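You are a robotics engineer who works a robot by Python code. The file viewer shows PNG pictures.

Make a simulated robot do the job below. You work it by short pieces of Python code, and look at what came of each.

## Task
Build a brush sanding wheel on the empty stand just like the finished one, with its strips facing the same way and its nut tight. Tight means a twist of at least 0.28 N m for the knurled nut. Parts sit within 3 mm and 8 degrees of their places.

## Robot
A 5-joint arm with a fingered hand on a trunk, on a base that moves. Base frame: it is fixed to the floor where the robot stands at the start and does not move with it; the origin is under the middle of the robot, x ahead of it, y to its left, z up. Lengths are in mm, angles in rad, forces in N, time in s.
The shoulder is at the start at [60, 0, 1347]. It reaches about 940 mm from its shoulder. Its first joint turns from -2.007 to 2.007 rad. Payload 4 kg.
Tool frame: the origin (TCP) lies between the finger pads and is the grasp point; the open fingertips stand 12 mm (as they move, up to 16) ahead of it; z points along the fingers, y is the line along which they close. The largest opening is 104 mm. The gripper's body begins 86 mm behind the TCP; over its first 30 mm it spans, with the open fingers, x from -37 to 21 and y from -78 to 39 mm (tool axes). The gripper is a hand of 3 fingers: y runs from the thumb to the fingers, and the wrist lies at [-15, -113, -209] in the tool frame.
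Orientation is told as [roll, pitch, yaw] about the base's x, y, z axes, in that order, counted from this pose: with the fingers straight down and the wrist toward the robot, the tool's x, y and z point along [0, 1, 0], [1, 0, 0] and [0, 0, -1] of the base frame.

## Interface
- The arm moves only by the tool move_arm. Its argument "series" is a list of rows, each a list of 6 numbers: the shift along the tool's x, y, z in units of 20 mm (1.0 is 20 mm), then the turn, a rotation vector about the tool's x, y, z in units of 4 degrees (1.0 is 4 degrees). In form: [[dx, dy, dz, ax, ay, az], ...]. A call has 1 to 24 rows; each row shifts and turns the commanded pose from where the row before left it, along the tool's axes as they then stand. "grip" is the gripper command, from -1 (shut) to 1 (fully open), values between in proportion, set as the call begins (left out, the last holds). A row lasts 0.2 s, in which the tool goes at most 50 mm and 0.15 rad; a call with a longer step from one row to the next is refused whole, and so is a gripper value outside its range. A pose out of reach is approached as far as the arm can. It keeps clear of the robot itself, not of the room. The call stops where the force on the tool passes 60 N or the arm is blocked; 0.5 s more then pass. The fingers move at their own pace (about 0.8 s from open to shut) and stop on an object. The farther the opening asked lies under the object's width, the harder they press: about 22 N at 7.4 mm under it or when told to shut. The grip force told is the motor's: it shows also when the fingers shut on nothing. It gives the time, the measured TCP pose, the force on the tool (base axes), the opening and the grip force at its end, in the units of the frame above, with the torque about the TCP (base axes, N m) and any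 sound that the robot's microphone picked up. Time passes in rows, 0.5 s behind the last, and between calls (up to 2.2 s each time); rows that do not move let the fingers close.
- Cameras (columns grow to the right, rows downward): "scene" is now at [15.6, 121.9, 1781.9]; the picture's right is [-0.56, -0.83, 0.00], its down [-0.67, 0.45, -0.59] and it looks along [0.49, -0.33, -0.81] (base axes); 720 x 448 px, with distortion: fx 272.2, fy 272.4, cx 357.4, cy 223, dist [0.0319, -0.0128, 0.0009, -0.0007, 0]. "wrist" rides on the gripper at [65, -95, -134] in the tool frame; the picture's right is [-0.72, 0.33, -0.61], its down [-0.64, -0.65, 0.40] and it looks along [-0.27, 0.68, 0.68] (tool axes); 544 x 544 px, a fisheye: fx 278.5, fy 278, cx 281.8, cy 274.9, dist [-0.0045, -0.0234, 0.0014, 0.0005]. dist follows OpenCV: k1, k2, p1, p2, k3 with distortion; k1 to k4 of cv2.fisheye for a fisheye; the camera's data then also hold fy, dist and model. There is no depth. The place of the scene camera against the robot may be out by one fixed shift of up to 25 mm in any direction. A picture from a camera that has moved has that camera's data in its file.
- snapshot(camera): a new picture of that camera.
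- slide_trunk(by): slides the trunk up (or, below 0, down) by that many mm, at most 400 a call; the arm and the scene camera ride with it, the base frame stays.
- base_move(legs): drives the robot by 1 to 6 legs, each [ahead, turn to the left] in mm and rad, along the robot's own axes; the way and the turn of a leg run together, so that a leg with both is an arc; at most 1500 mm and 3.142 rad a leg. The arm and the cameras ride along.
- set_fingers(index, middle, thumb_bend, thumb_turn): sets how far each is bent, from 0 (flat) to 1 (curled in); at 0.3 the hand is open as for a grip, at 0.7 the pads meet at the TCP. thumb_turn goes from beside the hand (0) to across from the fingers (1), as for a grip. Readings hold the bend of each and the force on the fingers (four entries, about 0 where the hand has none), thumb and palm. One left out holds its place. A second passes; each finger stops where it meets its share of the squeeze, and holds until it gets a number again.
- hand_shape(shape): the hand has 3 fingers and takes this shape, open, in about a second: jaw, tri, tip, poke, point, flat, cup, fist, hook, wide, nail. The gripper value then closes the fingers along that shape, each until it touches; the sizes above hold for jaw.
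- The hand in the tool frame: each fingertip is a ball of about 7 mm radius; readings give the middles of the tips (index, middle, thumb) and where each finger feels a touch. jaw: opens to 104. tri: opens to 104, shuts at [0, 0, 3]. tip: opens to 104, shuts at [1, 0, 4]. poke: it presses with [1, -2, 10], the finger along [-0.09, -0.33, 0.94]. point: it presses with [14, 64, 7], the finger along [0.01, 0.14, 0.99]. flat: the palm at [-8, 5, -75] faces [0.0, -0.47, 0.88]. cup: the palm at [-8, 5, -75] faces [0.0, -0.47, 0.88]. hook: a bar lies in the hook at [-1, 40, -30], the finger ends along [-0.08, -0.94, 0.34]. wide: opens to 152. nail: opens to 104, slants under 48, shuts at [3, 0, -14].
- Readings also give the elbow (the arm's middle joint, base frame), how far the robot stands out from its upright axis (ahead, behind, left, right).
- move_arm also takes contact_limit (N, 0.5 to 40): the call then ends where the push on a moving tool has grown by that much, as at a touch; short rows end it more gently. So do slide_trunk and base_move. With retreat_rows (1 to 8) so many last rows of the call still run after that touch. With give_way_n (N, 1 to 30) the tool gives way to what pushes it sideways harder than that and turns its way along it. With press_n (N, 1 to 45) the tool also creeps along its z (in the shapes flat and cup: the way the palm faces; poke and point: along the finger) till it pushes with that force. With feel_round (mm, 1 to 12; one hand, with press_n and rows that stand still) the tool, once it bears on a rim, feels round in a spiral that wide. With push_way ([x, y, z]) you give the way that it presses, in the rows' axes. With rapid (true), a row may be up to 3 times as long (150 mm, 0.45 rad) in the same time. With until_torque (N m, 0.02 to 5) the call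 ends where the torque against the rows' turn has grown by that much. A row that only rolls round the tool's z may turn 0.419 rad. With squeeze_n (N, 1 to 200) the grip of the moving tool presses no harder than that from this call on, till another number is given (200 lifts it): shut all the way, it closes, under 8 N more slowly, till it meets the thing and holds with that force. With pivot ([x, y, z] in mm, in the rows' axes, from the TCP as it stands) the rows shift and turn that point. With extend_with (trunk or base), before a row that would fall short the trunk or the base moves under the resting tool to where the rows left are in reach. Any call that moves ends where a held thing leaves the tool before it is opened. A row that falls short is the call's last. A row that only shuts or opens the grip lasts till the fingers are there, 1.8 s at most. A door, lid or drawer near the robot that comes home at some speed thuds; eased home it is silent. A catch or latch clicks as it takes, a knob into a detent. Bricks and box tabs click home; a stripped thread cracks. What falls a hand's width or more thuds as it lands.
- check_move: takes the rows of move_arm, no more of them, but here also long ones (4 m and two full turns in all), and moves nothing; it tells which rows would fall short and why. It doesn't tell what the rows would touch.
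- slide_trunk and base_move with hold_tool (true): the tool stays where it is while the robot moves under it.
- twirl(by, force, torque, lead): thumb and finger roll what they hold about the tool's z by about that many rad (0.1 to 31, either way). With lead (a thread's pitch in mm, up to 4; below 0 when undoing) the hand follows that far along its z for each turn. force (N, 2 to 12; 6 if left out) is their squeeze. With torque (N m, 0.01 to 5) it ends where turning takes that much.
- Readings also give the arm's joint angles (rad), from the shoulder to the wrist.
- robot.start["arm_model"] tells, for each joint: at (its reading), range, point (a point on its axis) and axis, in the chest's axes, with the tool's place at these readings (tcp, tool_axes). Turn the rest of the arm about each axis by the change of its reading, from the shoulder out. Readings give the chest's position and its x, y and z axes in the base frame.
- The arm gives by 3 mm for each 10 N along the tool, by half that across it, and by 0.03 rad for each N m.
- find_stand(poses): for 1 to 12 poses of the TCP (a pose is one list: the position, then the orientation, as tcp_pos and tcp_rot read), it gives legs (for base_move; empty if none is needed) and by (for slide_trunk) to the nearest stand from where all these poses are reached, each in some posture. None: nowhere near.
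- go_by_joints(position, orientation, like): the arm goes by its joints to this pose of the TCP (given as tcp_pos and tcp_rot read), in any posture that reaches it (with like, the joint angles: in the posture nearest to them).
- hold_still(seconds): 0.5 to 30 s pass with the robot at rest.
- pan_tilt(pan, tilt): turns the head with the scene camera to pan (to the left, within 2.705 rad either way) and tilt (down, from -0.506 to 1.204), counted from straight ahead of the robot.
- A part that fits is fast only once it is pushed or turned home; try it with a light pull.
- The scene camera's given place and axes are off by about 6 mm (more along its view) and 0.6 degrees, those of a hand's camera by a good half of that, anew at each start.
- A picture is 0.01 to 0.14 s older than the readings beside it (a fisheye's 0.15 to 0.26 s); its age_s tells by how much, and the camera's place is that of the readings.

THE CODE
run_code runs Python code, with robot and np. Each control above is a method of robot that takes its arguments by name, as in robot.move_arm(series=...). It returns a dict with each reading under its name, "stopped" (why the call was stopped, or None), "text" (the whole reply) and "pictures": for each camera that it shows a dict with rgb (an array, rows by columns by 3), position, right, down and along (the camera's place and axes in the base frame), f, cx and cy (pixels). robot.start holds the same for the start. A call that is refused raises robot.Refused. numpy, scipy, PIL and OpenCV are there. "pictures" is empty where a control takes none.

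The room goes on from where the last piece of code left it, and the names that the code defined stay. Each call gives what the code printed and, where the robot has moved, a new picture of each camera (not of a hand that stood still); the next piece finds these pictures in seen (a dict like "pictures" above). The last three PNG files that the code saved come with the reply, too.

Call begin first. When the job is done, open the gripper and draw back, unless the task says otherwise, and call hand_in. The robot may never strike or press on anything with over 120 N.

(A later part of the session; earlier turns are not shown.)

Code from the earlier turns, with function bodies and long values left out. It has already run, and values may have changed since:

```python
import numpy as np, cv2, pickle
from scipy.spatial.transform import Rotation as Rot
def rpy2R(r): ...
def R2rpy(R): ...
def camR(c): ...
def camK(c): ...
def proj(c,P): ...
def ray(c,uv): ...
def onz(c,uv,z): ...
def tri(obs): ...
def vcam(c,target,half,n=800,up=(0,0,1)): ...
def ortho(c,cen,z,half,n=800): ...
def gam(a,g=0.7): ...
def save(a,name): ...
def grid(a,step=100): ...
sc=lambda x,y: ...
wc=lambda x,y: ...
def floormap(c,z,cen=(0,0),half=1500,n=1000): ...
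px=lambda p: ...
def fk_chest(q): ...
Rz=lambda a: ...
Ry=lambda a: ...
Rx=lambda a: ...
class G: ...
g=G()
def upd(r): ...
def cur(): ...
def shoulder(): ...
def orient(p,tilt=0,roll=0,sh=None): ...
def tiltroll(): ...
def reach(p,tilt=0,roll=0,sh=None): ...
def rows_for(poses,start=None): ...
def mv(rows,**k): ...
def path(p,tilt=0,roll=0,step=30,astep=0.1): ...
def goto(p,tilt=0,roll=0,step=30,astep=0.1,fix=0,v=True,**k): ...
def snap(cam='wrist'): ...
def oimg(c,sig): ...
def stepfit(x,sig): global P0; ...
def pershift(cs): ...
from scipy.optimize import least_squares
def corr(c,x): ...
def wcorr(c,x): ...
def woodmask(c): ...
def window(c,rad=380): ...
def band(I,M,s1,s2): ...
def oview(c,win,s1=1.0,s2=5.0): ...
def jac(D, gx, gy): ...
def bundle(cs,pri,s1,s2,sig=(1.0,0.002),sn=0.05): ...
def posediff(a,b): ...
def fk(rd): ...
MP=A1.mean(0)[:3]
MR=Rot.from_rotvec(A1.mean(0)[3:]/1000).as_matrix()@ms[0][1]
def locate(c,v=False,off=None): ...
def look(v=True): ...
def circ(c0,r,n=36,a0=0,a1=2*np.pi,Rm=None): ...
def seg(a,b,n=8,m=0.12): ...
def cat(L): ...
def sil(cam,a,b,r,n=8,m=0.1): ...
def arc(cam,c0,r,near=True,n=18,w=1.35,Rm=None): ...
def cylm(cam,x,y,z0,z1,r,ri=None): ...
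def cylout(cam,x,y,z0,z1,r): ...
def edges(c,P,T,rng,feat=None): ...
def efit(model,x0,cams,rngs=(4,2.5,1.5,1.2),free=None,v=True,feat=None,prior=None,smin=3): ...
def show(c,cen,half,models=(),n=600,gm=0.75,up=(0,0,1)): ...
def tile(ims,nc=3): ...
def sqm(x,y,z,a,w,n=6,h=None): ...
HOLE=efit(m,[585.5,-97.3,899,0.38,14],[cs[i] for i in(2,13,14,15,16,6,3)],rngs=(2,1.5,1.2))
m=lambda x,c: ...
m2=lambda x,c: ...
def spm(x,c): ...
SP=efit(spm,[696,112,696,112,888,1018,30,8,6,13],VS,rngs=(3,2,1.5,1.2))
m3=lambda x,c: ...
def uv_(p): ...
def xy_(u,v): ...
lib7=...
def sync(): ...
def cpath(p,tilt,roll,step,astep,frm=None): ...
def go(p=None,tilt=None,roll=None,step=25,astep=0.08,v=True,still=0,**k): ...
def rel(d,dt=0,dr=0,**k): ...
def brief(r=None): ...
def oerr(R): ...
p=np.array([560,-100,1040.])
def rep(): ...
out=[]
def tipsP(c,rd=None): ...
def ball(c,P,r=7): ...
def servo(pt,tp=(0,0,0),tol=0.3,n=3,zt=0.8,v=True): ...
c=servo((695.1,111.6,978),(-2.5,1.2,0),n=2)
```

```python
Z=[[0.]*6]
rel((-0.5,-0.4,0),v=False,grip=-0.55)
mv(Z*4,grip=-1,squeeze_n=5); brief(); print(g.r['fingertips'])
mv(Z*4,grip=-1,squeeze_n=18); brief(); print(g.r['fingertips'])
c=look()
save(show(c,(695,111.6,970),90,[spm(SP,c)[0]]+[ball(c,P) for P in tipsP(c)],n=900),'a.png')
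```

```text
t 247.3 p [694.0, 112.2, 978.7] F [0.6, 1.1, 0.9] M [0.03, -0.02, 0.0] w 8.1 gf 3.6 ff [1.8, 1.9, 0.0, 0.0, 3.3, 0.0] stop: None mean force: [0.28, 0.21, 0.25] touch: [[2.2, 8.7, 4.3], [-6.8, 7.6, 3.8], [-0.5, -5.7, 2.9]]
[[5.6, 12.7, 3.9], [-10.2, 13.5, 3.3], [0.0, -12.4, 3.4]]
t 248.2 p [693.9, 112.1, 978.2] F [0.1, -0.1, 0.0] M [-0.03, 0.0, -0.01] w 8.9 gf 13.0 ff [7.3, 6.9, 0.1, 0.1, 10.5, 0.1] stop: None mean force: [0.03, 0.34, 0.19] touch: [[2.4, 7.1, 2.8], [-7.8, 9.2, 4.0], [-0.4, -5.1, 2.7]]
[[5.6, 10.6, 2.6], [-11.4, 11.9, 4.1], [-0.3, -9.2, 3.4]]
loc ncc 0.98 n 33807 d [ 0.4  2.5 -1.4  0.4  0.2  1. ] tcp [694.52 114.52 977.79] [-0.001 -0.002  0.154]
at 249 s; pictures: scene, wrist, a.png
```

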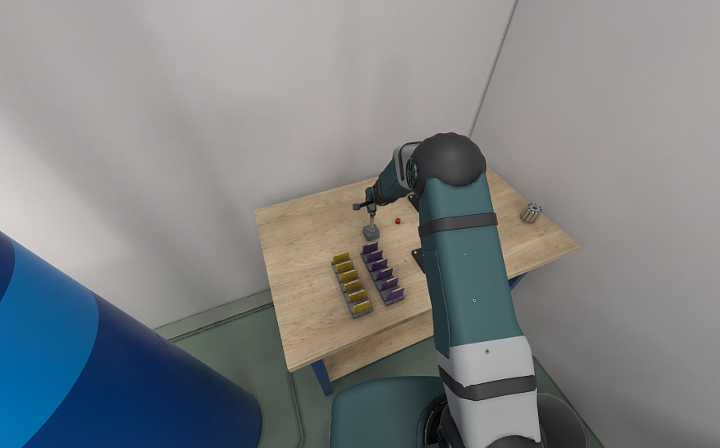

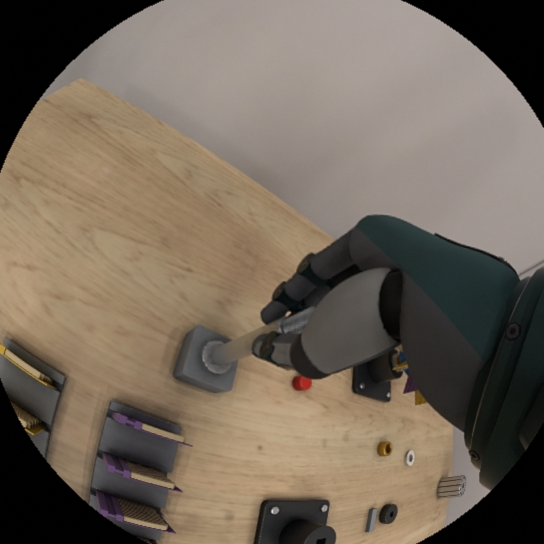

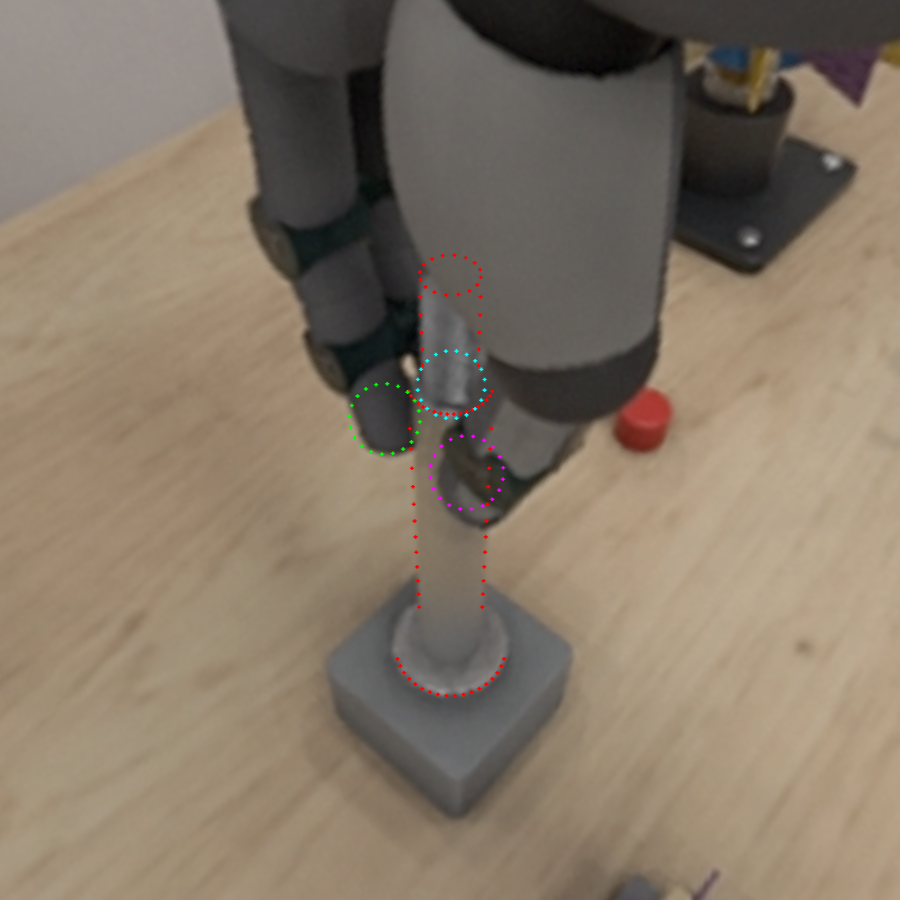

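```python
cg=c
rel((0,0,10),step=3,contact_limit=12)
rel((0,0,40),step=5,contact_limit=12,still=3)
c=look()
save(tile([grid(show(c,(695,111.6,990),90,[],n=800)),grid(show(c,(695,111.6,920),35,[],n=800))],2),'a.png')
```

```text
t 250.0 p [696.0, 111.0, 989.1] F [-0.3, -0.7, -3.1] M [0.03, -0.05, 0.01] w 8.1 gf 17.9 ff [11.3, 9.5, 0.0, 0.0, 14.4, 0.1] stop: None touch: [[3.0, 7.9, 3.3], [-7.5, 9.0, 4.1], [-1.2, -5.0, 3.1]]
t 252.4 p [693.8, 111.3, 1026.6] F [-0.3, 0.7, -2.7] M [0.0, -0.01, 0.0] w 7.5 gf 18.1 ff [11.1, 9.8, 0.1, 0.1, 14.6, 0.0] stop: None mean force: [-0.28, 0.06, -2.81] touch: [[2.0, 7.8, 4.0], [-7.8, 9.1, 3.8], [-1.0, -5.3, 2.9]]
loc ncc 0.98 n 30993 d [ 0.3  2.5 -0.1  1.8 -0.1  0.1] tcp [ 693.99  114.21 1027.61] [-0.001 -0.002  0.154]
at 253 s; pictures: scene, wrist, a.png
```

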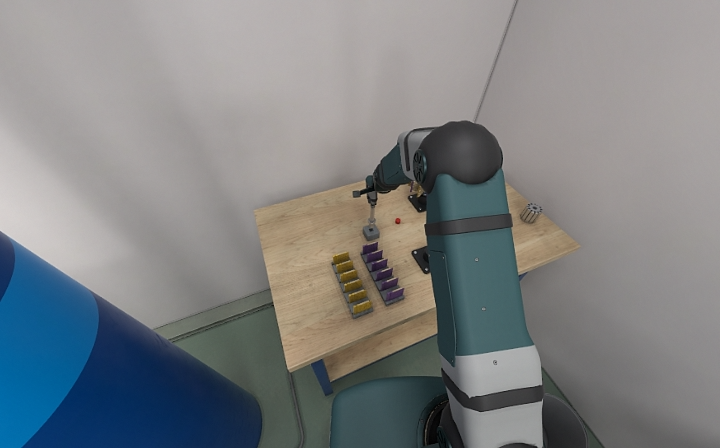

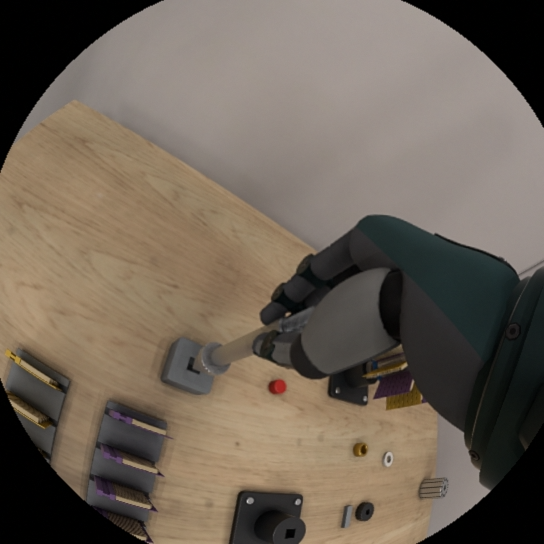

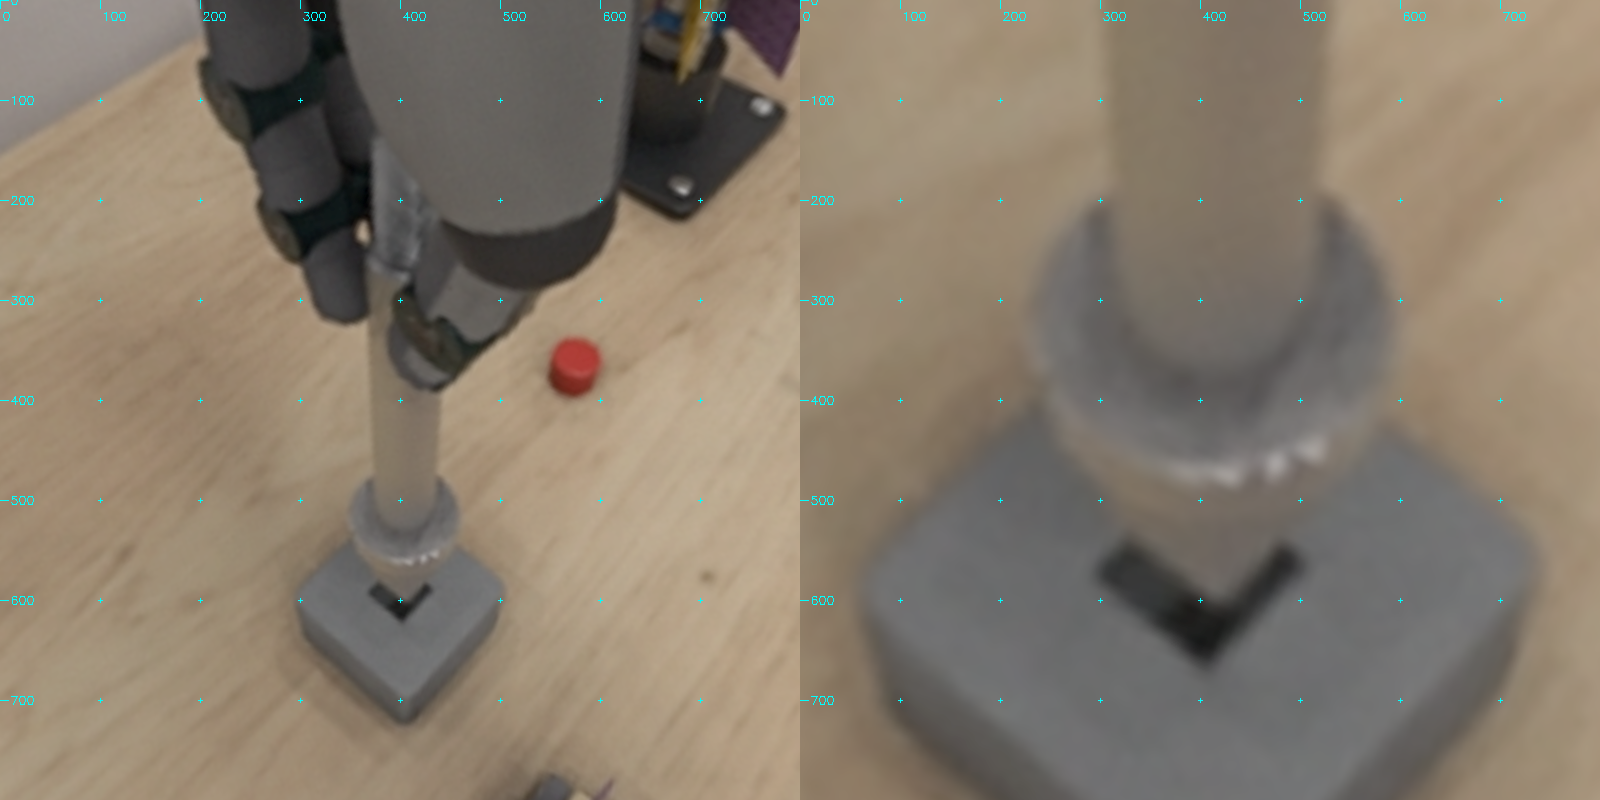

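```python
def toolcam(c):
    d=dict(c); d['position']=MP.copy(); d['right'],d['down'],d['along']=MR.T; return d
c_l=c
p,R=cg['vt']; print('axis in tool at grasp', R.T@(np.array([695.05,111.56,975])-p), R.T@(np.array([694.9,111.56,889])-p))
def spin_in(x,c):
    # x: gx,gy, tiltx,tilty, zcollar, zfoot, yaw, side
    Q=Rot.from_rotvec([x[2],x[3],0]).as_matrix(); o=np.array([x[0],x[1],3.]); f=lambda z:o+Q@np.array([0,0,z-3])
    L=[sil(c,f(35),f(x[4]-12),7.9,10),circ(f(x[4]),14.9,30,Rm=Q)]
    C=[f(x[5])+Q@Rz(x[6])@np.array([i,j,0])*x[7]/2 for i,j in[(1,1),(1,-1),(-1,-1)]]
    L+=[seg(C[0],C[1],8,0.1),seg(C[1],C[2],8,0.1)]
    return cat(L)
rel((0,0,70),v=False)
go((450,20,1110),v=False)
go((600,-80,1085)); c=look()
ct=[toolcam(c_l),toolcam(c)]
SI=efit(spin_in,[-3.0,0.2,0,0,88.7,122,-0.24,13],ct,rngs=(3,2,1.5,1.2),prior=[0.5,0.3,1,1,0.3,10,1,0.2])
save(tile([show(k,(-3,0,100),30,[spin_in(SI,k)[0]],n=800,up=(0,0,-1)) for k in ct],2),'a.png')
```

```text
axis in tool at grasp [-3.007  0.066  2.79 ] [-2.884 -0.295 88.789]
t 258.9 p [597.7, -79.0, 1083.9] F [-0.1, 0.3, -2.3] M [-0.02, 0.01, 0.0] w 7.3 gf 17.8 ff [10.5, 11.7, 0.1, 0.0, 15.3, 0.1] stop: None touch: [[3.0, 7.3, 2.5], [-8.0, 8.8, 3.9], [-1.0, -5.1, 3.4]]
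loc ncc 0.99 n 26014 d [-0.5  0.4  0.2  0.1 -2.1  1.4] tcp [ 598.85  -79.55 1085.09] [-0.001  0.001 -0.172]
fit [ -4.7     0.175   0.005   0.02   88.73  126.352  -0.237  13.001] med 0.16 in 0.77 n 122
at 259 s; pictures: scene, wrist, a.png
```

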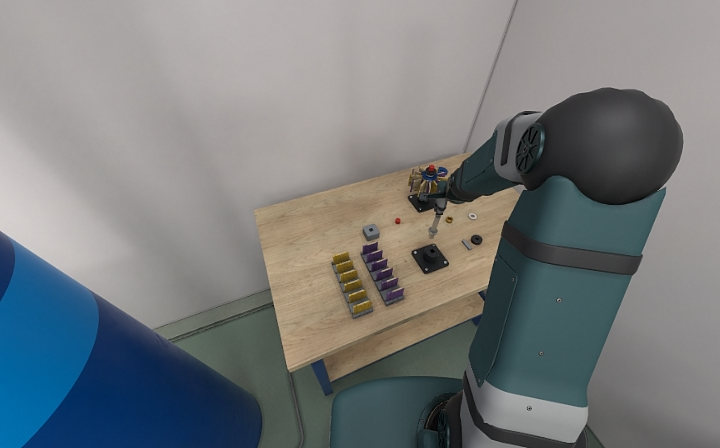

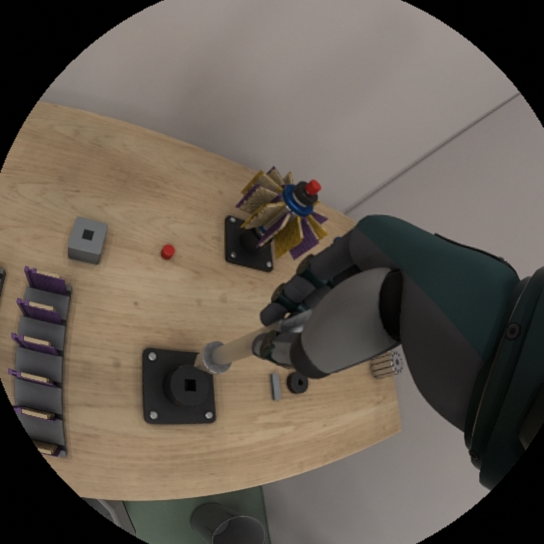

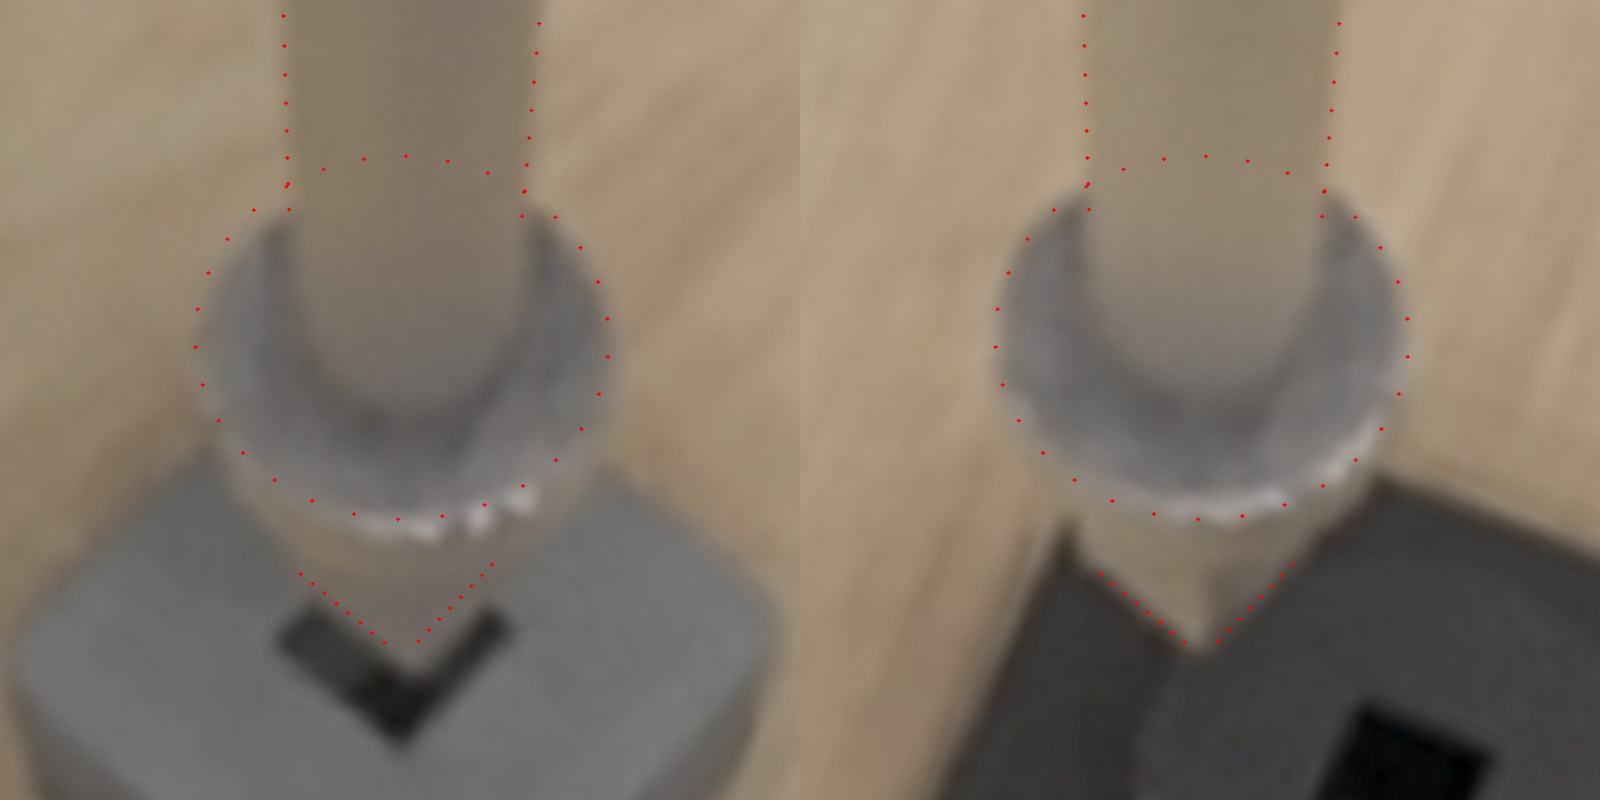

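```python
lib8=r'''
TH=0.39
def uv_(p): return np.array([p[0]*np.cos(TH)+p[1]*np.sin(TH),-p[0]*np.sin(TH)+p[1]*np.cos(TH)])
def xy_(u,v): return np.array([u*np.cos(TH)-v*np.sin(TH),u*np.sin(TH)+v*np.cos(TH)])
def wrap(a): return (a+np.pi)%(2*np.pi)-np.pi
def chest(): return np.array(g.r['chest position'],float),np.array(g.r['chest axes'],float).T
def carry(f,**k):
    c0,A0=chest(); r=upd(f(**k)); c1,A1=chest(); g.cmd[0]=c1+A1@A0.T@(g.cmd[0]-c0); return r
def legs(L):
    r=carry(robot.base_move,legs=[[float(a),float(b)] for a,b in L]); x,y,h=r['robot x, y, heading']
    print('base',uv_((x,y)).round(1),'head',round(h-TH,3),'sh',uv_(shoulder()).round(1),'stop',r['stopped']); return r
def trunk(by): 
    r=carry(robot.slide_trunk,by=float(by)); print('trunk',r['chest position'],r['stopped']); return r
def drive(u,v,head=None,back=False):
    x,y,h=g.r['robot x, y, heading']; d=xy_(u,v)-[x,y]; a=np.arctan2(d[1],d[0])+(np.pi if back else 0)
    if legs([[0,wrap(a-h)]])['stopped']: return
    x,y,h=g.r['robot x, y, heading']; d=xy_(u,v)-[x,y]
    if legs([[d@[np.cos(h),np.sin(h)],0]])['stopped']: return
    if head is not None: legs([[0,wrap(head+TH-g.r['robot x, y, heading'][2])]])
def home(z=1120,rad=420,az=0,**k):
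    x,y,h=g.r['robot x, y, heading']; s_=shoulder()
    return go((s_[0]+(rad-60)*np.cos(h+az),s_[1]+(rad-60)*np.sin(h+az),z),**k)
'''
exec(lib8); open('lib8.py','w').write(lib8)
home(1110,420,0.3,step=20)
drive(55,-222,-0.15)
brief()
```

```text
t 262.5 p [424.7, 86.3, 1106.2] F [-0.5, 0.2, -2.9] M [0.03, 0.01, -0.03] w 7.4 gf 17.7 ff [10.2, 12.7, 0.0, 0.0, 15.6, 0.0] stop: None touch: [[2.2, 7.1, 2.7], [-8.1, 9.5, 4.0], [-0.7, -4.6, 3.4]] out of reach, approached as far as the arm can: row 13 (row 13: joint 3 at its end (1 is at the shoulder); short by 8.0 mm and 0.017 rad)
base [1.4 0.7] head -1.327 sh [ 14.8 -58.7] stop None
base [  54.1 -219. ] head -1.323 sh [  69.1 -277.8] stop None
base [  55.8 -220.7] head -0.165 sh [ 113.4 -230.9] stop None
t 270.4 p [529.8, -3.0, 1107.0] F [-0.3, 0.1, -2.6] M [-0.02, 0.01, -0.03] w 7.7 gf 17.9 ff [9.3, 13.1, 0.0, 0.0, 16.3, 0.0] stop: None touch: [[2.2, 7.2, 3.1], [-9.1, 8.9, 3.6], [-2.3, -5.6, 3.1]]
at 270 s; pictures: scene, wrist
```

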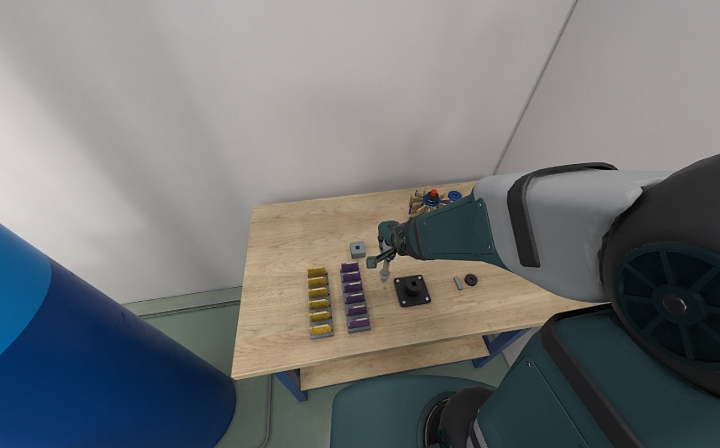

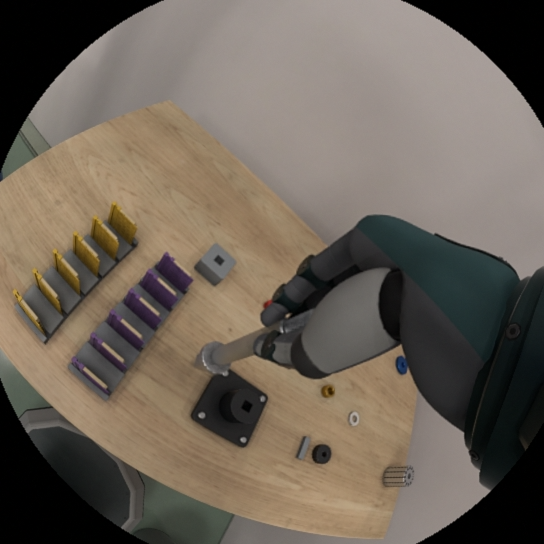

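```python
lib7=lib7.replace("assert reach(p,tilt,roll)[0]<697","assert 278<reach(p,tilt,roll)[0]<697"); exec(lib7); open('lib7.py','w').write(lib7)
go((585,-94,1070),step=20)
c=look(); print(c['vt'][0]-g.cmd[0],oerr(c['vt'][1]))
ct=[toolcam(c)]
SI=efit(spin_in,[-3.5,0.2,0,0,88.7,126,-0.24,13],ct,rngs=(4,3,2,1.5,1.2),prior=[0.5,0.3,1,1,0.3,0.5,1,0.1])
save(tile([show(ct[0],(-3,0,100),30,[spin_in(SI,ct[0])[0]],n=800,up=(0,0,-1)),show(c,(585,-97,970),90,[sqm(*HOLE)[0]],n=800)],2),'a.png')
```

```text
t 272.3 p [604.3, -108.4, 1066.3] F [-1.2, 0.1, -3.2] M [0.01, 0.01, -0.03] w 7.7 gf 18.0 ff [9.0, 13.3, 0.0, 0.0, 16.2, 0.0] stop: None touch: [[1.3, 7.6, 2.7], [-9.0, 8.8, 3.8], [-2.1, -5.1, 2.9]]
loc ncc 0.98 n 27526 d [-1.3 -0.5 -1.   1.2 -1.1  2.6] tcp [ 602.36 -110.1  1066.34] [0.004 0.008 0.102]
[ 17.36  -16.096  -3.661] [  2.577   8.395 -52.74 ]
fit [ -4.818   0.222   0.012   0.02   88.556 126.42   -0.296  13.014] med 0.11 in 0.88 n 69
at 273 s; pictures: scene, wrist, a.png
```

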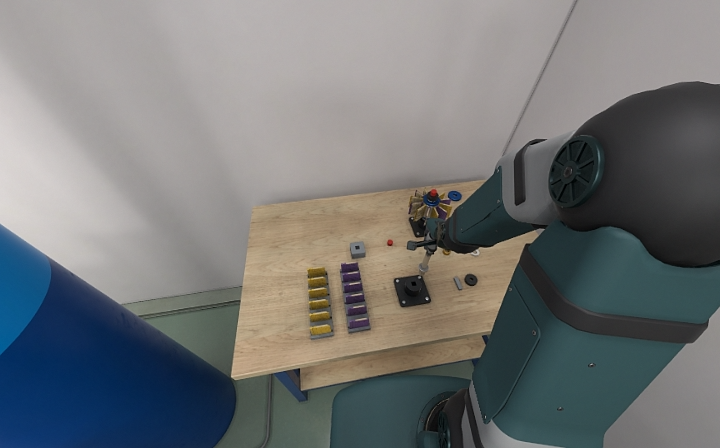

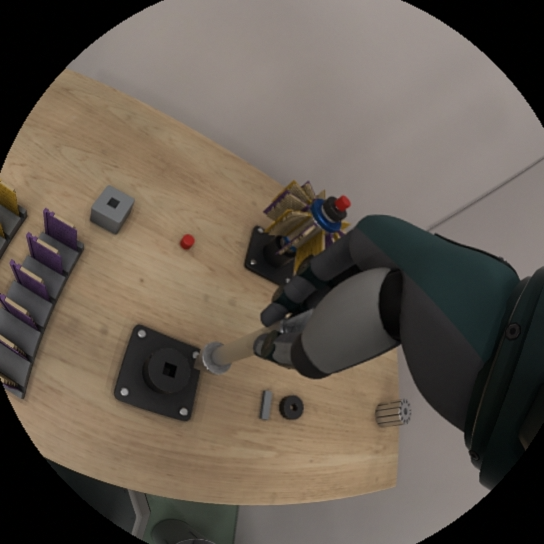

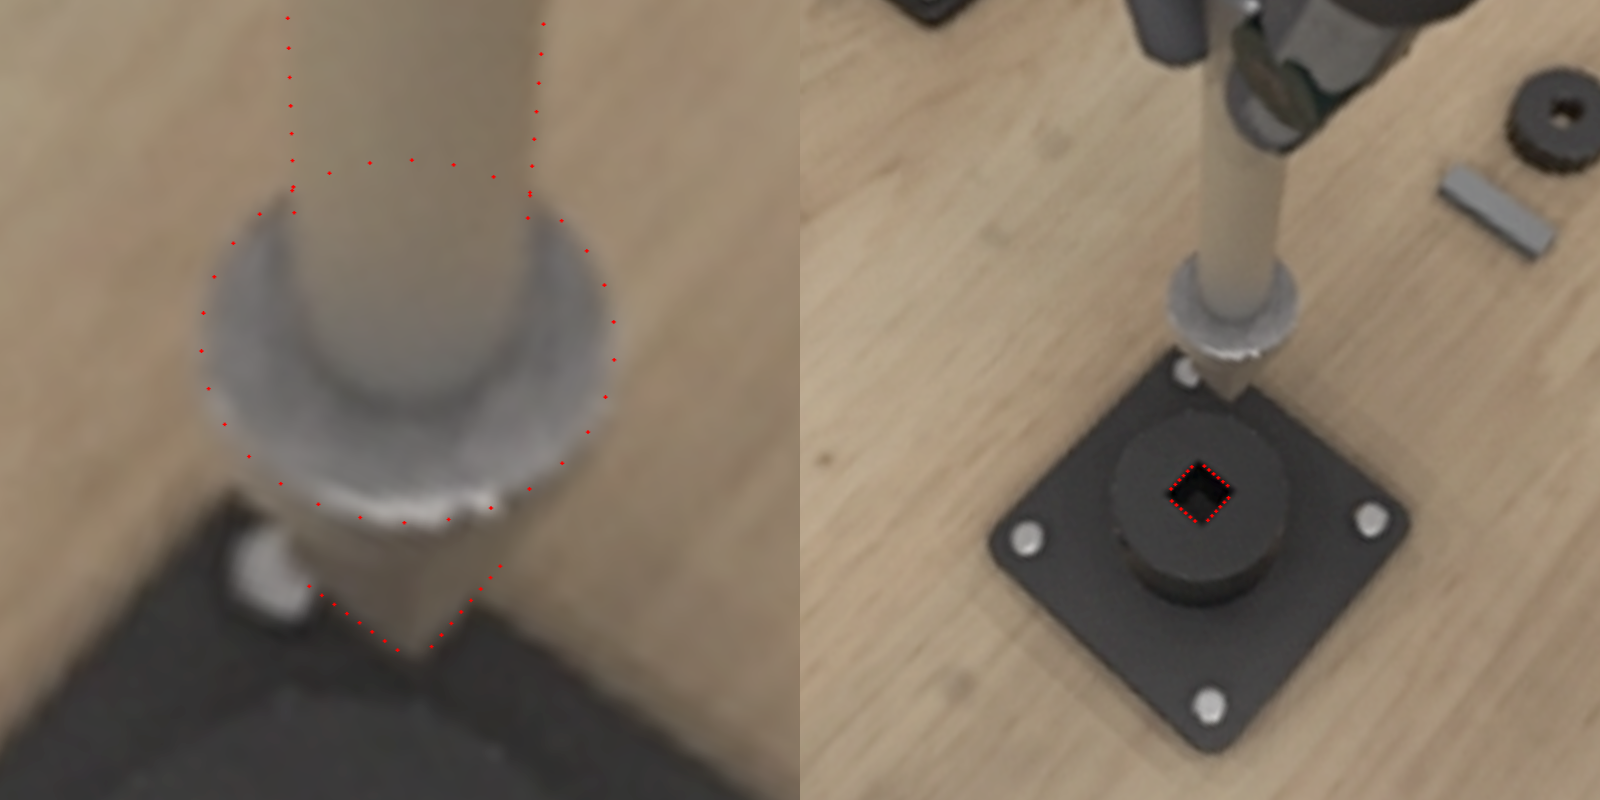

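```python
lib7=lib7.replace("        g.cmd=list(st[min(i+23,len(st)-1)])\n","        g.cmd=list(st[min(i+23,len(st)-1)])\n        if any('out of reach' in k_ for k_ in r): sync(); v=True; break\n"); exec(lib7); open('lib7.py','w').write(lib7)
lib9=r'''
def plan(c,pt,target,ax=None):
    p,R=c['vt']; E=R@orient(*g.cmd).T; pt=np.array(pt,float)
    def f(d):
        Rn=E@orient(g.cmd[0]+d[:3],g.cmd[1]+d[3],g.cmd[2]+d[4])
        return np.r_[p+d[:3]+Rn@pt-target,100*((Rn@ax)[:2] if ax is not None else d[3:])]
    d=least_squares(f,np.zeros(5)).x
    return d,E@orient(g.cmd[0]+d[:3],g.cmd[1]+d[3],g.cmd[2]+d[4])
def vsync(c):
    t,ro=tiltroll(); g.cmd=[c['vt'][0].copy(),t,ro]
'''
exec(lib9); open('lib9.py','w').write(lib9)
vsync(c)
def footinfo(c,SI):
    Q=Rot.from_rotvec([SI[2],SI[3],0]).as_matrix(); pt=np.array([SI[0],SI[1],3.])+Q@[0,0,SI[5]-3]; ax=Q@[0,0,1.]; ex=Q@Rz(SI[6])@[0,1.,0]
    p,R=c['vt']; e=R@ex; print('foot',(p+R@pt).round(2),'axis',R@ax,'yaw',round(np.arctan2(e[1],e[0]),3)); return pt,ax,ex
pt,ax,ex=footinfo(c,SI)
d,Rn=plan(c,pt,np.r_[HOLE[:2],915],ax); print(d); rel(d[:3],d[3],d[4],step=10)
c=look(); ct=toolcam(c)
SI=efit(spin_in,SI,[ct],rngs=(3,2,1.5,1.2),prior=[0.3,0.3,1,1,0.2,0.5,1,0.1]); pt,ax,ex=footinfo(c,SI)
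d,Rn=plan(c,pt,np.r_[HOLE[:2],905],ax); print(d); rel(d[:3],d[3],d[4],step=10,contact_limit=4)
c=look(); ct=toolcam(c)
SI=efit(spin_in,SI,[ct],rngs=(3,2,1.5,1.2),prior=[0.3,0.3,1,1,0.2,0.5,1,0.1]); pt,ax,ex=footinfo(c,SI)
save(tile([show(ct,(-3,0,110),25,[spin_in(SI,ct)[0]],n=800,up=(0,0,-1),gm=0.6),show(c,(585,-97,910),25,[sqm(*HOLE)[0]],n=800,gm=0.6)],2),'a.png')
```

```text
foot [ 600.3  -112.22  939.96] axis [-0.022  0.021 -1.   ] yaw 0.398
[-18.531  18.073 -25.018   0.02   -0.039]
t 274.2 p [585.6, -94.0, 1041.0] F [-0.1, 0.2, -2.8] M [0.03, -0.01, 0.04] w 7.4 gf 17.4 ff [6.8, 12.4, 0.1, 0.0, 16.2, 0.0] stop: None touch: [[2.6, 7.2, 3.1], [-9.2, 8.6, 3.5], [-2.1, -4.9, 3.7]]
loc ncc 0.98 n 27424 d [-0.4  0.9 -0.6 -0.6 -0.8  0.2] tcp [ 584.52  -92.8  1041.04] [-0.021 -0.015  0.184]
fit [ -4.761   0.453   0.027   0.015  88.466 126.727  -0.338  13.031] med 0.14 in 0.86 n 69
foot [584.53 -98.41 914.43] axis [-0.011 -0.008 -1.   ] yaw 0.522
[-0.904  0.667 -9.395  0.012  0.009]
t 275.8 p [584.2, -93.1, 1032.6] F [0.3, 0.3, -3.8] M [0.03, 0.02, -0.02] w 7.4 gf 18.0 ff [6.7, 12.3, 0.1, 0.1, 16.3, 0.0] stop: None touch: [[3.2, 7.1, 3.5], [-9.0, 8.8, 3.1], [-2.4, -4.5, 3.4]]
loc ncc 0.98 n 27951 d [-1.2  0.6 -0.8 -1.1 -0.4  0.5] tcp [ 584.2   -91.91 1031.93] [-0.015 -0.026  0.178]
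fit [ -4.731   0.408   0.029   0.014  88.488 126.565  -0.277  13.025] med 0.11 in 0.85 n 68
foot [585.24 -96.74 905.44] axis [-0.002 -0.002 -1.   ] yaw 0.455
at 276 s; pictures: scene, wrist, a.png
```

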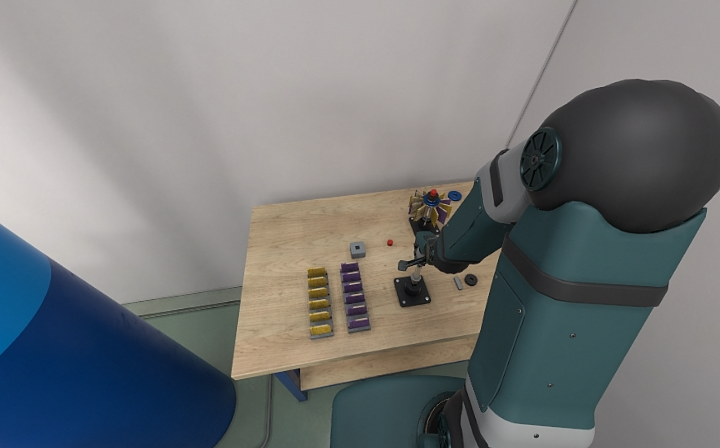

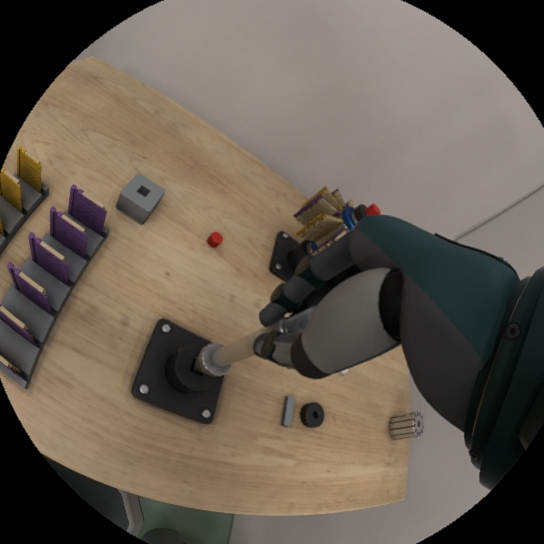

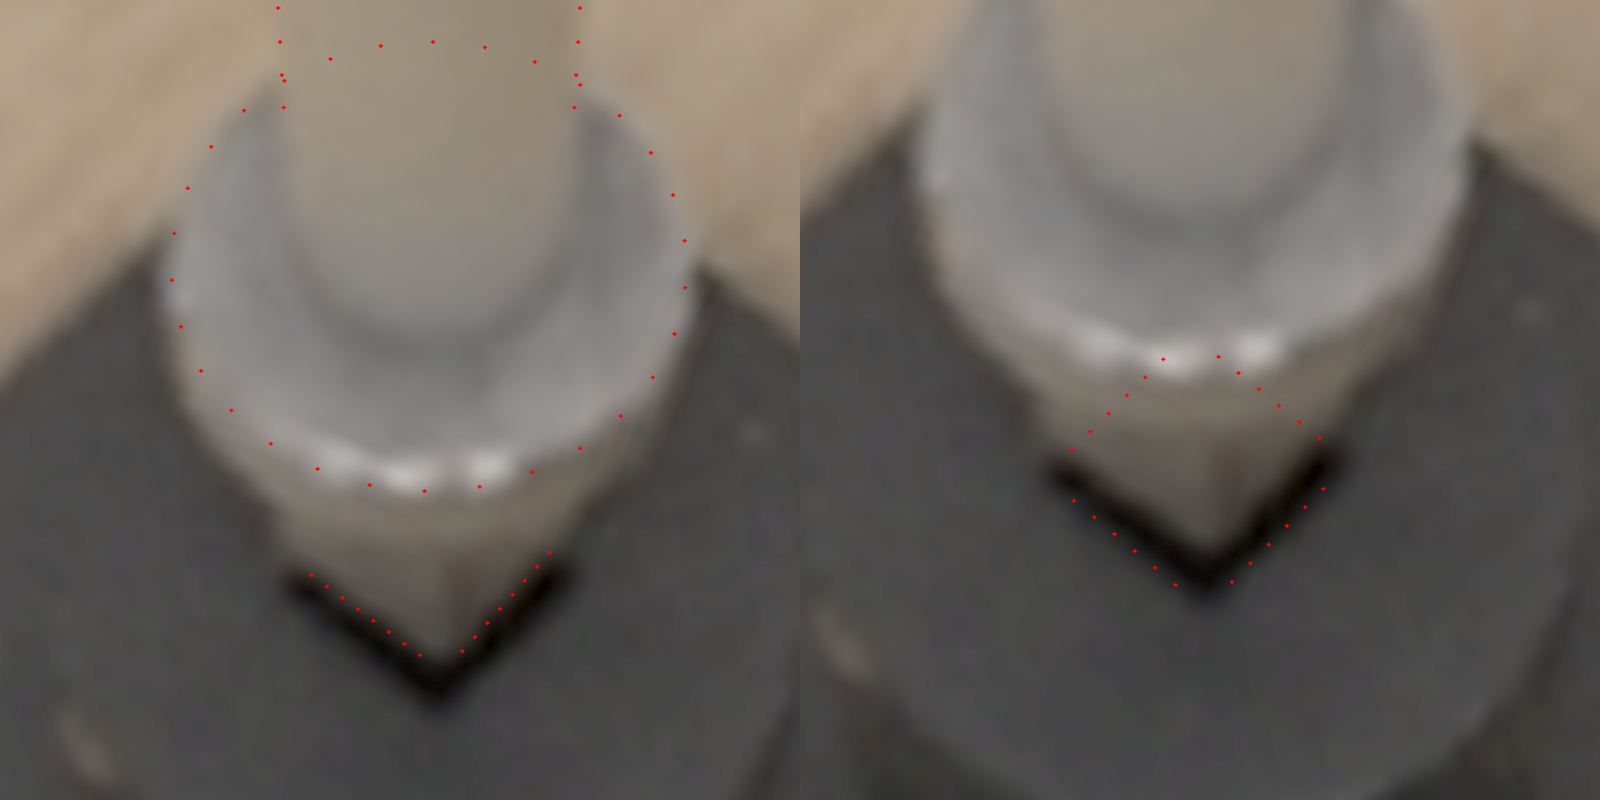

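```python
rel((0,0,50),v=False,step=15)
legs([[0,0.36]])
c=look(); vsync(c)
pt,ax,ex=footinfo(c,SI)
d,Rn=plan(c,pt,np.r_[HOLE[:2],945],ax); rel(d[:3],d[3],d[4],step=15)
for zt in (915,904,903):
    c=look(); ct=toolcam(c)
    SI=efit(spin_in,SI,[ct],rngs=(3,2,1.5,1.2),prior=[0.3,0.3,1,1,0.2,0.5,1,0.1]); pt,ax,ex=footinfo(c,SI)
    d,Rn=plan(c,pt,np.r_[HOLE[:2],zt],ax if zt>910 else None); print(d); rel(d[:3],d[3],d[4],step=10,contact_limit=4)
c=look(); ct=toolcam(c)
SI=efit(spin_in,SI,[ct],rngs=(3,2,1.5,1.2),prior=[0.3,0.3,1,1,0.2,0.5,1,0.1]); pt,ax,ex=footinfo(c,SI)
save(tile([show(ct,(-3,0,110),25,[spin_in(SI,ct)[0]],n=800,up=(0,0,-1),gm=0.6),show(c,(585,-96.8,910),25,[sqm(*HOLE)[0]],n=800,gm=0.6)],2),'a.png')
```

```text
base [  53.1 -219.3] head 0.183 sh [ 113.2 -210. ] stop None
loc ncc 0.98 n 20221 d [-1.3  2.1 -1.4  0.7 -2.3  1. ] tcp [ 523.88   58.83 1081.84] [-0.014 -0.028  0.532]
foot [526.63  54.81 955.36] axis [-0.001 -0.001 -1.   ] yaw 0.809
t 282.1 p [582.8, -93.3, 1072.8] F [-0.2, 0.5, -2.4] M [0.01, 0.04, -0.01] w 7.1 gf 18.1 ff [8.6, 11.2, 0.0, 0.0, 15.2, 0.0] stop: None touch: [[2.9, 7.0, 3.0], [-8.4, 8.2, 3.9], [-0.5, -4.6, 2.6]]
loc ncc 0.98 n 24808 d [-1.   1.9 -0.5  1.1 -1.7  1.1] tcp [ 583.12  -93.43 1071.7 ] [-0.015 -0.024  0.125]
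fit [ -4.306   0.403   0.03    0.015  88.546 126.449  -0.261  13.02 ] med 0.14 in 0.88 n 69
foot [583.43 -97.76 945.33] axis [-0.006 -0.001 -1.   ] yaw 0.385
[  0.829   0.916 -30.329   0.006  -0.   ]
t 284.3 p [584.7, -91.5, 1040.5] F [-0.1, -0.1, -2.7] M [0.03, 0.0, -0.01] w 7.1 gf 18.2 ff [8.4, 11.1, 0.0, 0.1, 15.0, 0.0] stop: None touch: [[2.2, 7.9, 3.0], [-7.6, 8.9, 4.1], [-1.4, -4.9, 2.5]]
loc ncc 0.98 n 27225 d [-0.9  1.4 -1.3  1.1  0.3  1.9] tcp [ 584.15  -92.   1040.85] [-0.012 -0.031  0.124]
fit [ -4.501   0.354   0.032   0.02   88.49  127.441  -0.236  13.03 ] med 0.11 in 0.84 n 69
foot [584.95 -95.52 913.49] axis [-0.002  0.007 -1.   ] yaw 0.36
[ 0.044 -1.245 -9.485 -0.    -0.   ]
t 285.6 p [585.0, -94.6, 1032.2] F [0.3, 0.3, -1.9] M [0.03, 0.03, 0.03] w 7.1 gf 18.2 ff [8.1, 11.3, 0.1, 0.1, 15.2, 0.0] stop: None touch: [[2.8, 6.8, 3.1], [-8.8, 9.3, 4.4], [-0.9, -5.2, 3.4]]
loc ncc 0.98 n 28074 d [-0.5  0.8 -0.7 -1.   0.2  1.4] tcp [ 584.72  -93.51 1030.75] [-0.014 -0.031  0.122]
fit [ -4.518   0.206   0.03    0.019  88.514 127.271  -0.296  13.023] med 0.08 in 0.86 n 70
foot [585.71 -97.35 903.55] axis [ 0.001  0.005 -1.   ] yaw 0.418
[-0.725  0.585 -0.548  0.     0.   ]
t 286.7 p [583.2, -93.3, 1031.3] F [0.9, -0.2, -1.5] M [-0.01, 0.02, -0.02] w 7.1 gf 17.9 ff [8.1, 11.4, 0.1, 0.0, 15.2, 0.0] stop: None touch: [[2.6, 7.0, 3.6], [-9.2, 9.1, 4.1], [-1.1, -5.2, 2.9]]
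loc ncc 0.98 n 27849 d [-0.6  1.5 -0.7 -0.1  0.5  0.2] tcp [ 583.15  -93.16 1030.79] [-0.013 -0.031  0.123]
fit [ -4.41    0.209   0.029   0.019  88.53  125.999  -0.279  13.017] med 0.12 in 0.78 n 68
foot [584.17 -96.84 904.86] axis [ 0.001  0.006 -1.   ] yaw 0.402
at 287 s; pictures: scene, wrist, a.png
```

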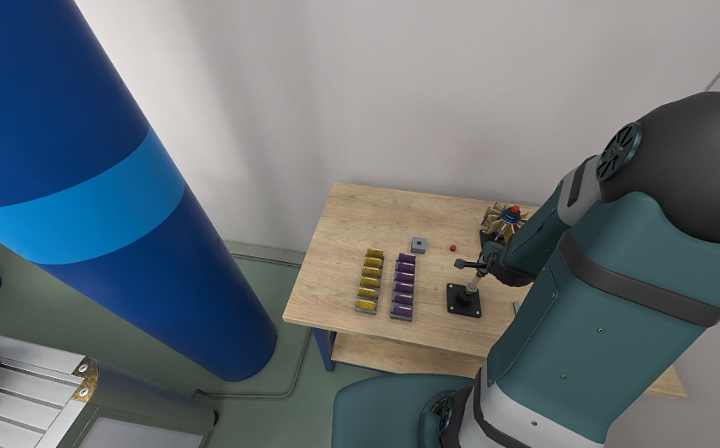

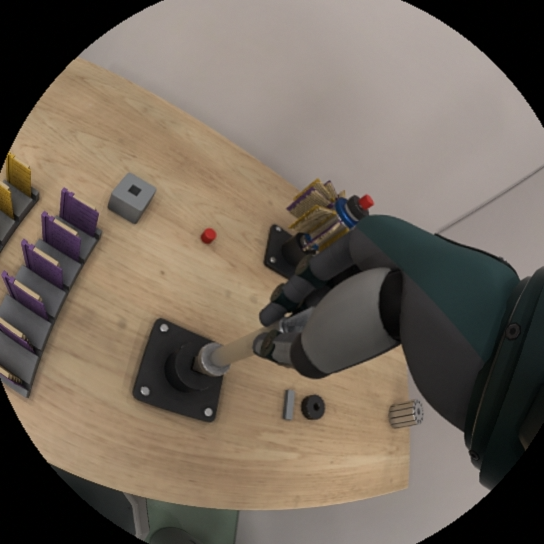

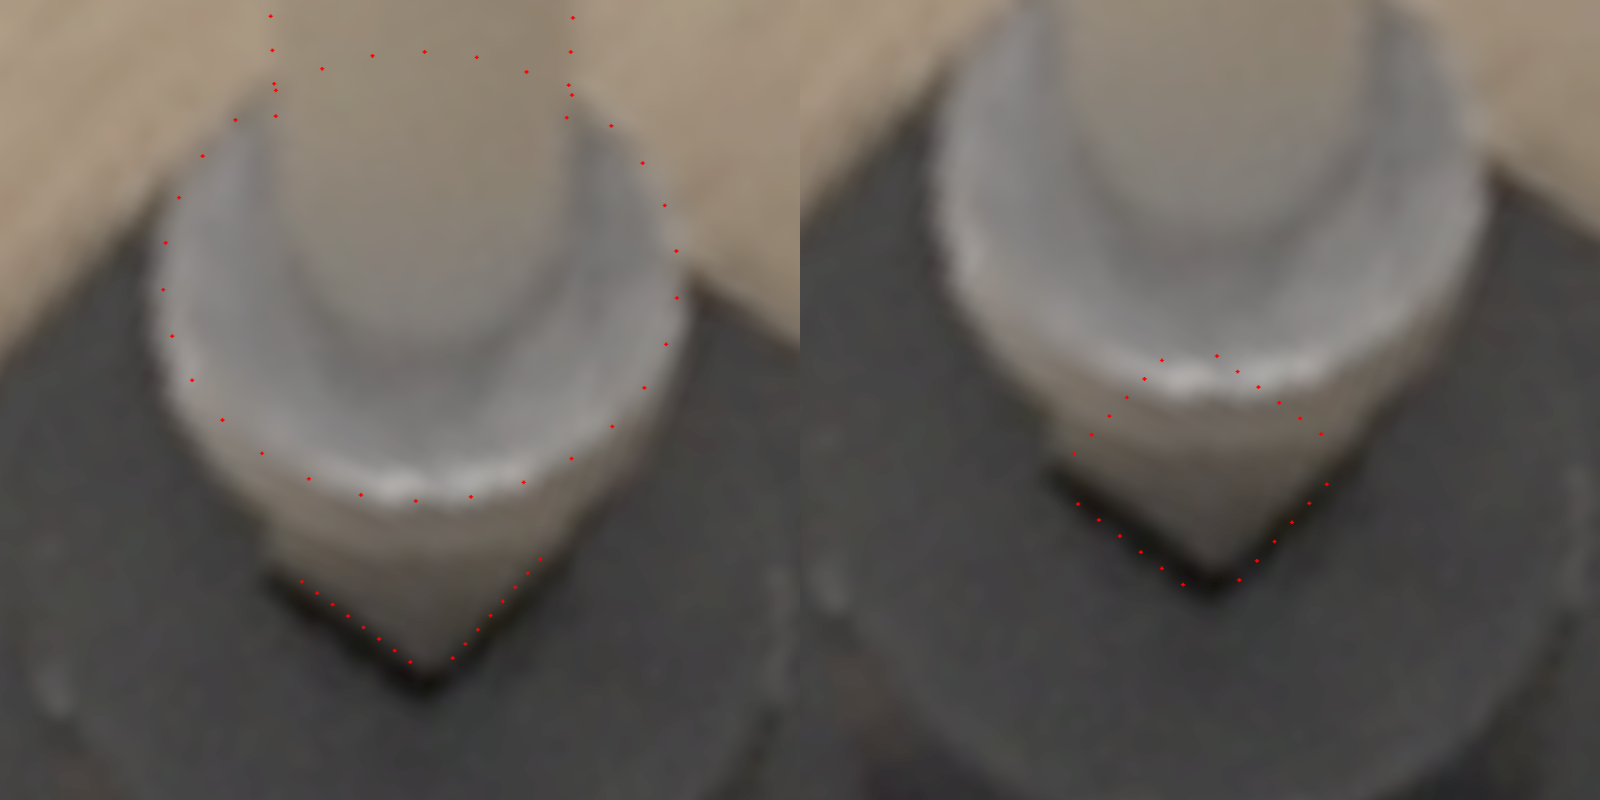

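```python
e=np.array([0.3,0,0])
for i in range(3):
    rel(e+[0,0,8],v=False); rel((0,0,-8-(2 if i==0 else 0)),step=4,contact_limit=4,v=False)
    c=look(False); ct=toolcam(c)
    SI=efit(spin_in,SI,[ct],rngs=(2,1.5,1.2),prior=[0.3,0.3,1,1,0.2,0.2,1,0.1]); pt,ax,ex=footinfo(c,SI)
    f=c['vt'][0]+c['vt'][1]@pt; e=np.r_[HOLE[:2]-f[:2],0]
    if np.linalg.norm(e)<0.3: break
rel((0,0,-8),step=2,contact_limit=3,still=2)
c=look()
save(show(c,(585,-96.8,910),25,[sqm(*HOLE)[0]],n=800,gm=0.6),'a.png')
```

```text
fit [ -4.431   0.156   0.029   0.019  88.531 125.987  -0.275  13.013] med 0.12 in 0.81 n 69
foot [584.83 -97.11 902.97] axis [ 0.001  0.006 -1.   ] yaw 0.397
fit [ -4.313   0.436   0.034   0.017  88.486 126.004  -0.269  13.021] med 0.07 in 0.85 n 68
foot [585.11 -96.69 903.48] axis [-0.004  0.004 -1.   ] yaw 0.391
t 292.5 p [584.6, -93.8, 1021.1] F [0.2, -0.7, -2.2] M [0.02, -0.01, -0.01] w 7.1 gf 17.8 ff [8.1, 11.2, 0.1, 0.0, 15.1, 0.0] stop: None mean force: [0.48, 0.31, -2.18] touch: [[3.1, 7.1, 3.4], [-9.0, 8.7, 3.5], [-0.4, -5.5, 3.0]]
loc ncc 0.99 n 28727 d [ 0.6  0.8 -1.7  0.1 -0.7  0.8] tcp [ 584.76  -93.31 1020.83] [-0.014 -0.031  0.123]
at 293 s; pictures: scene, wrist, a.png
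```

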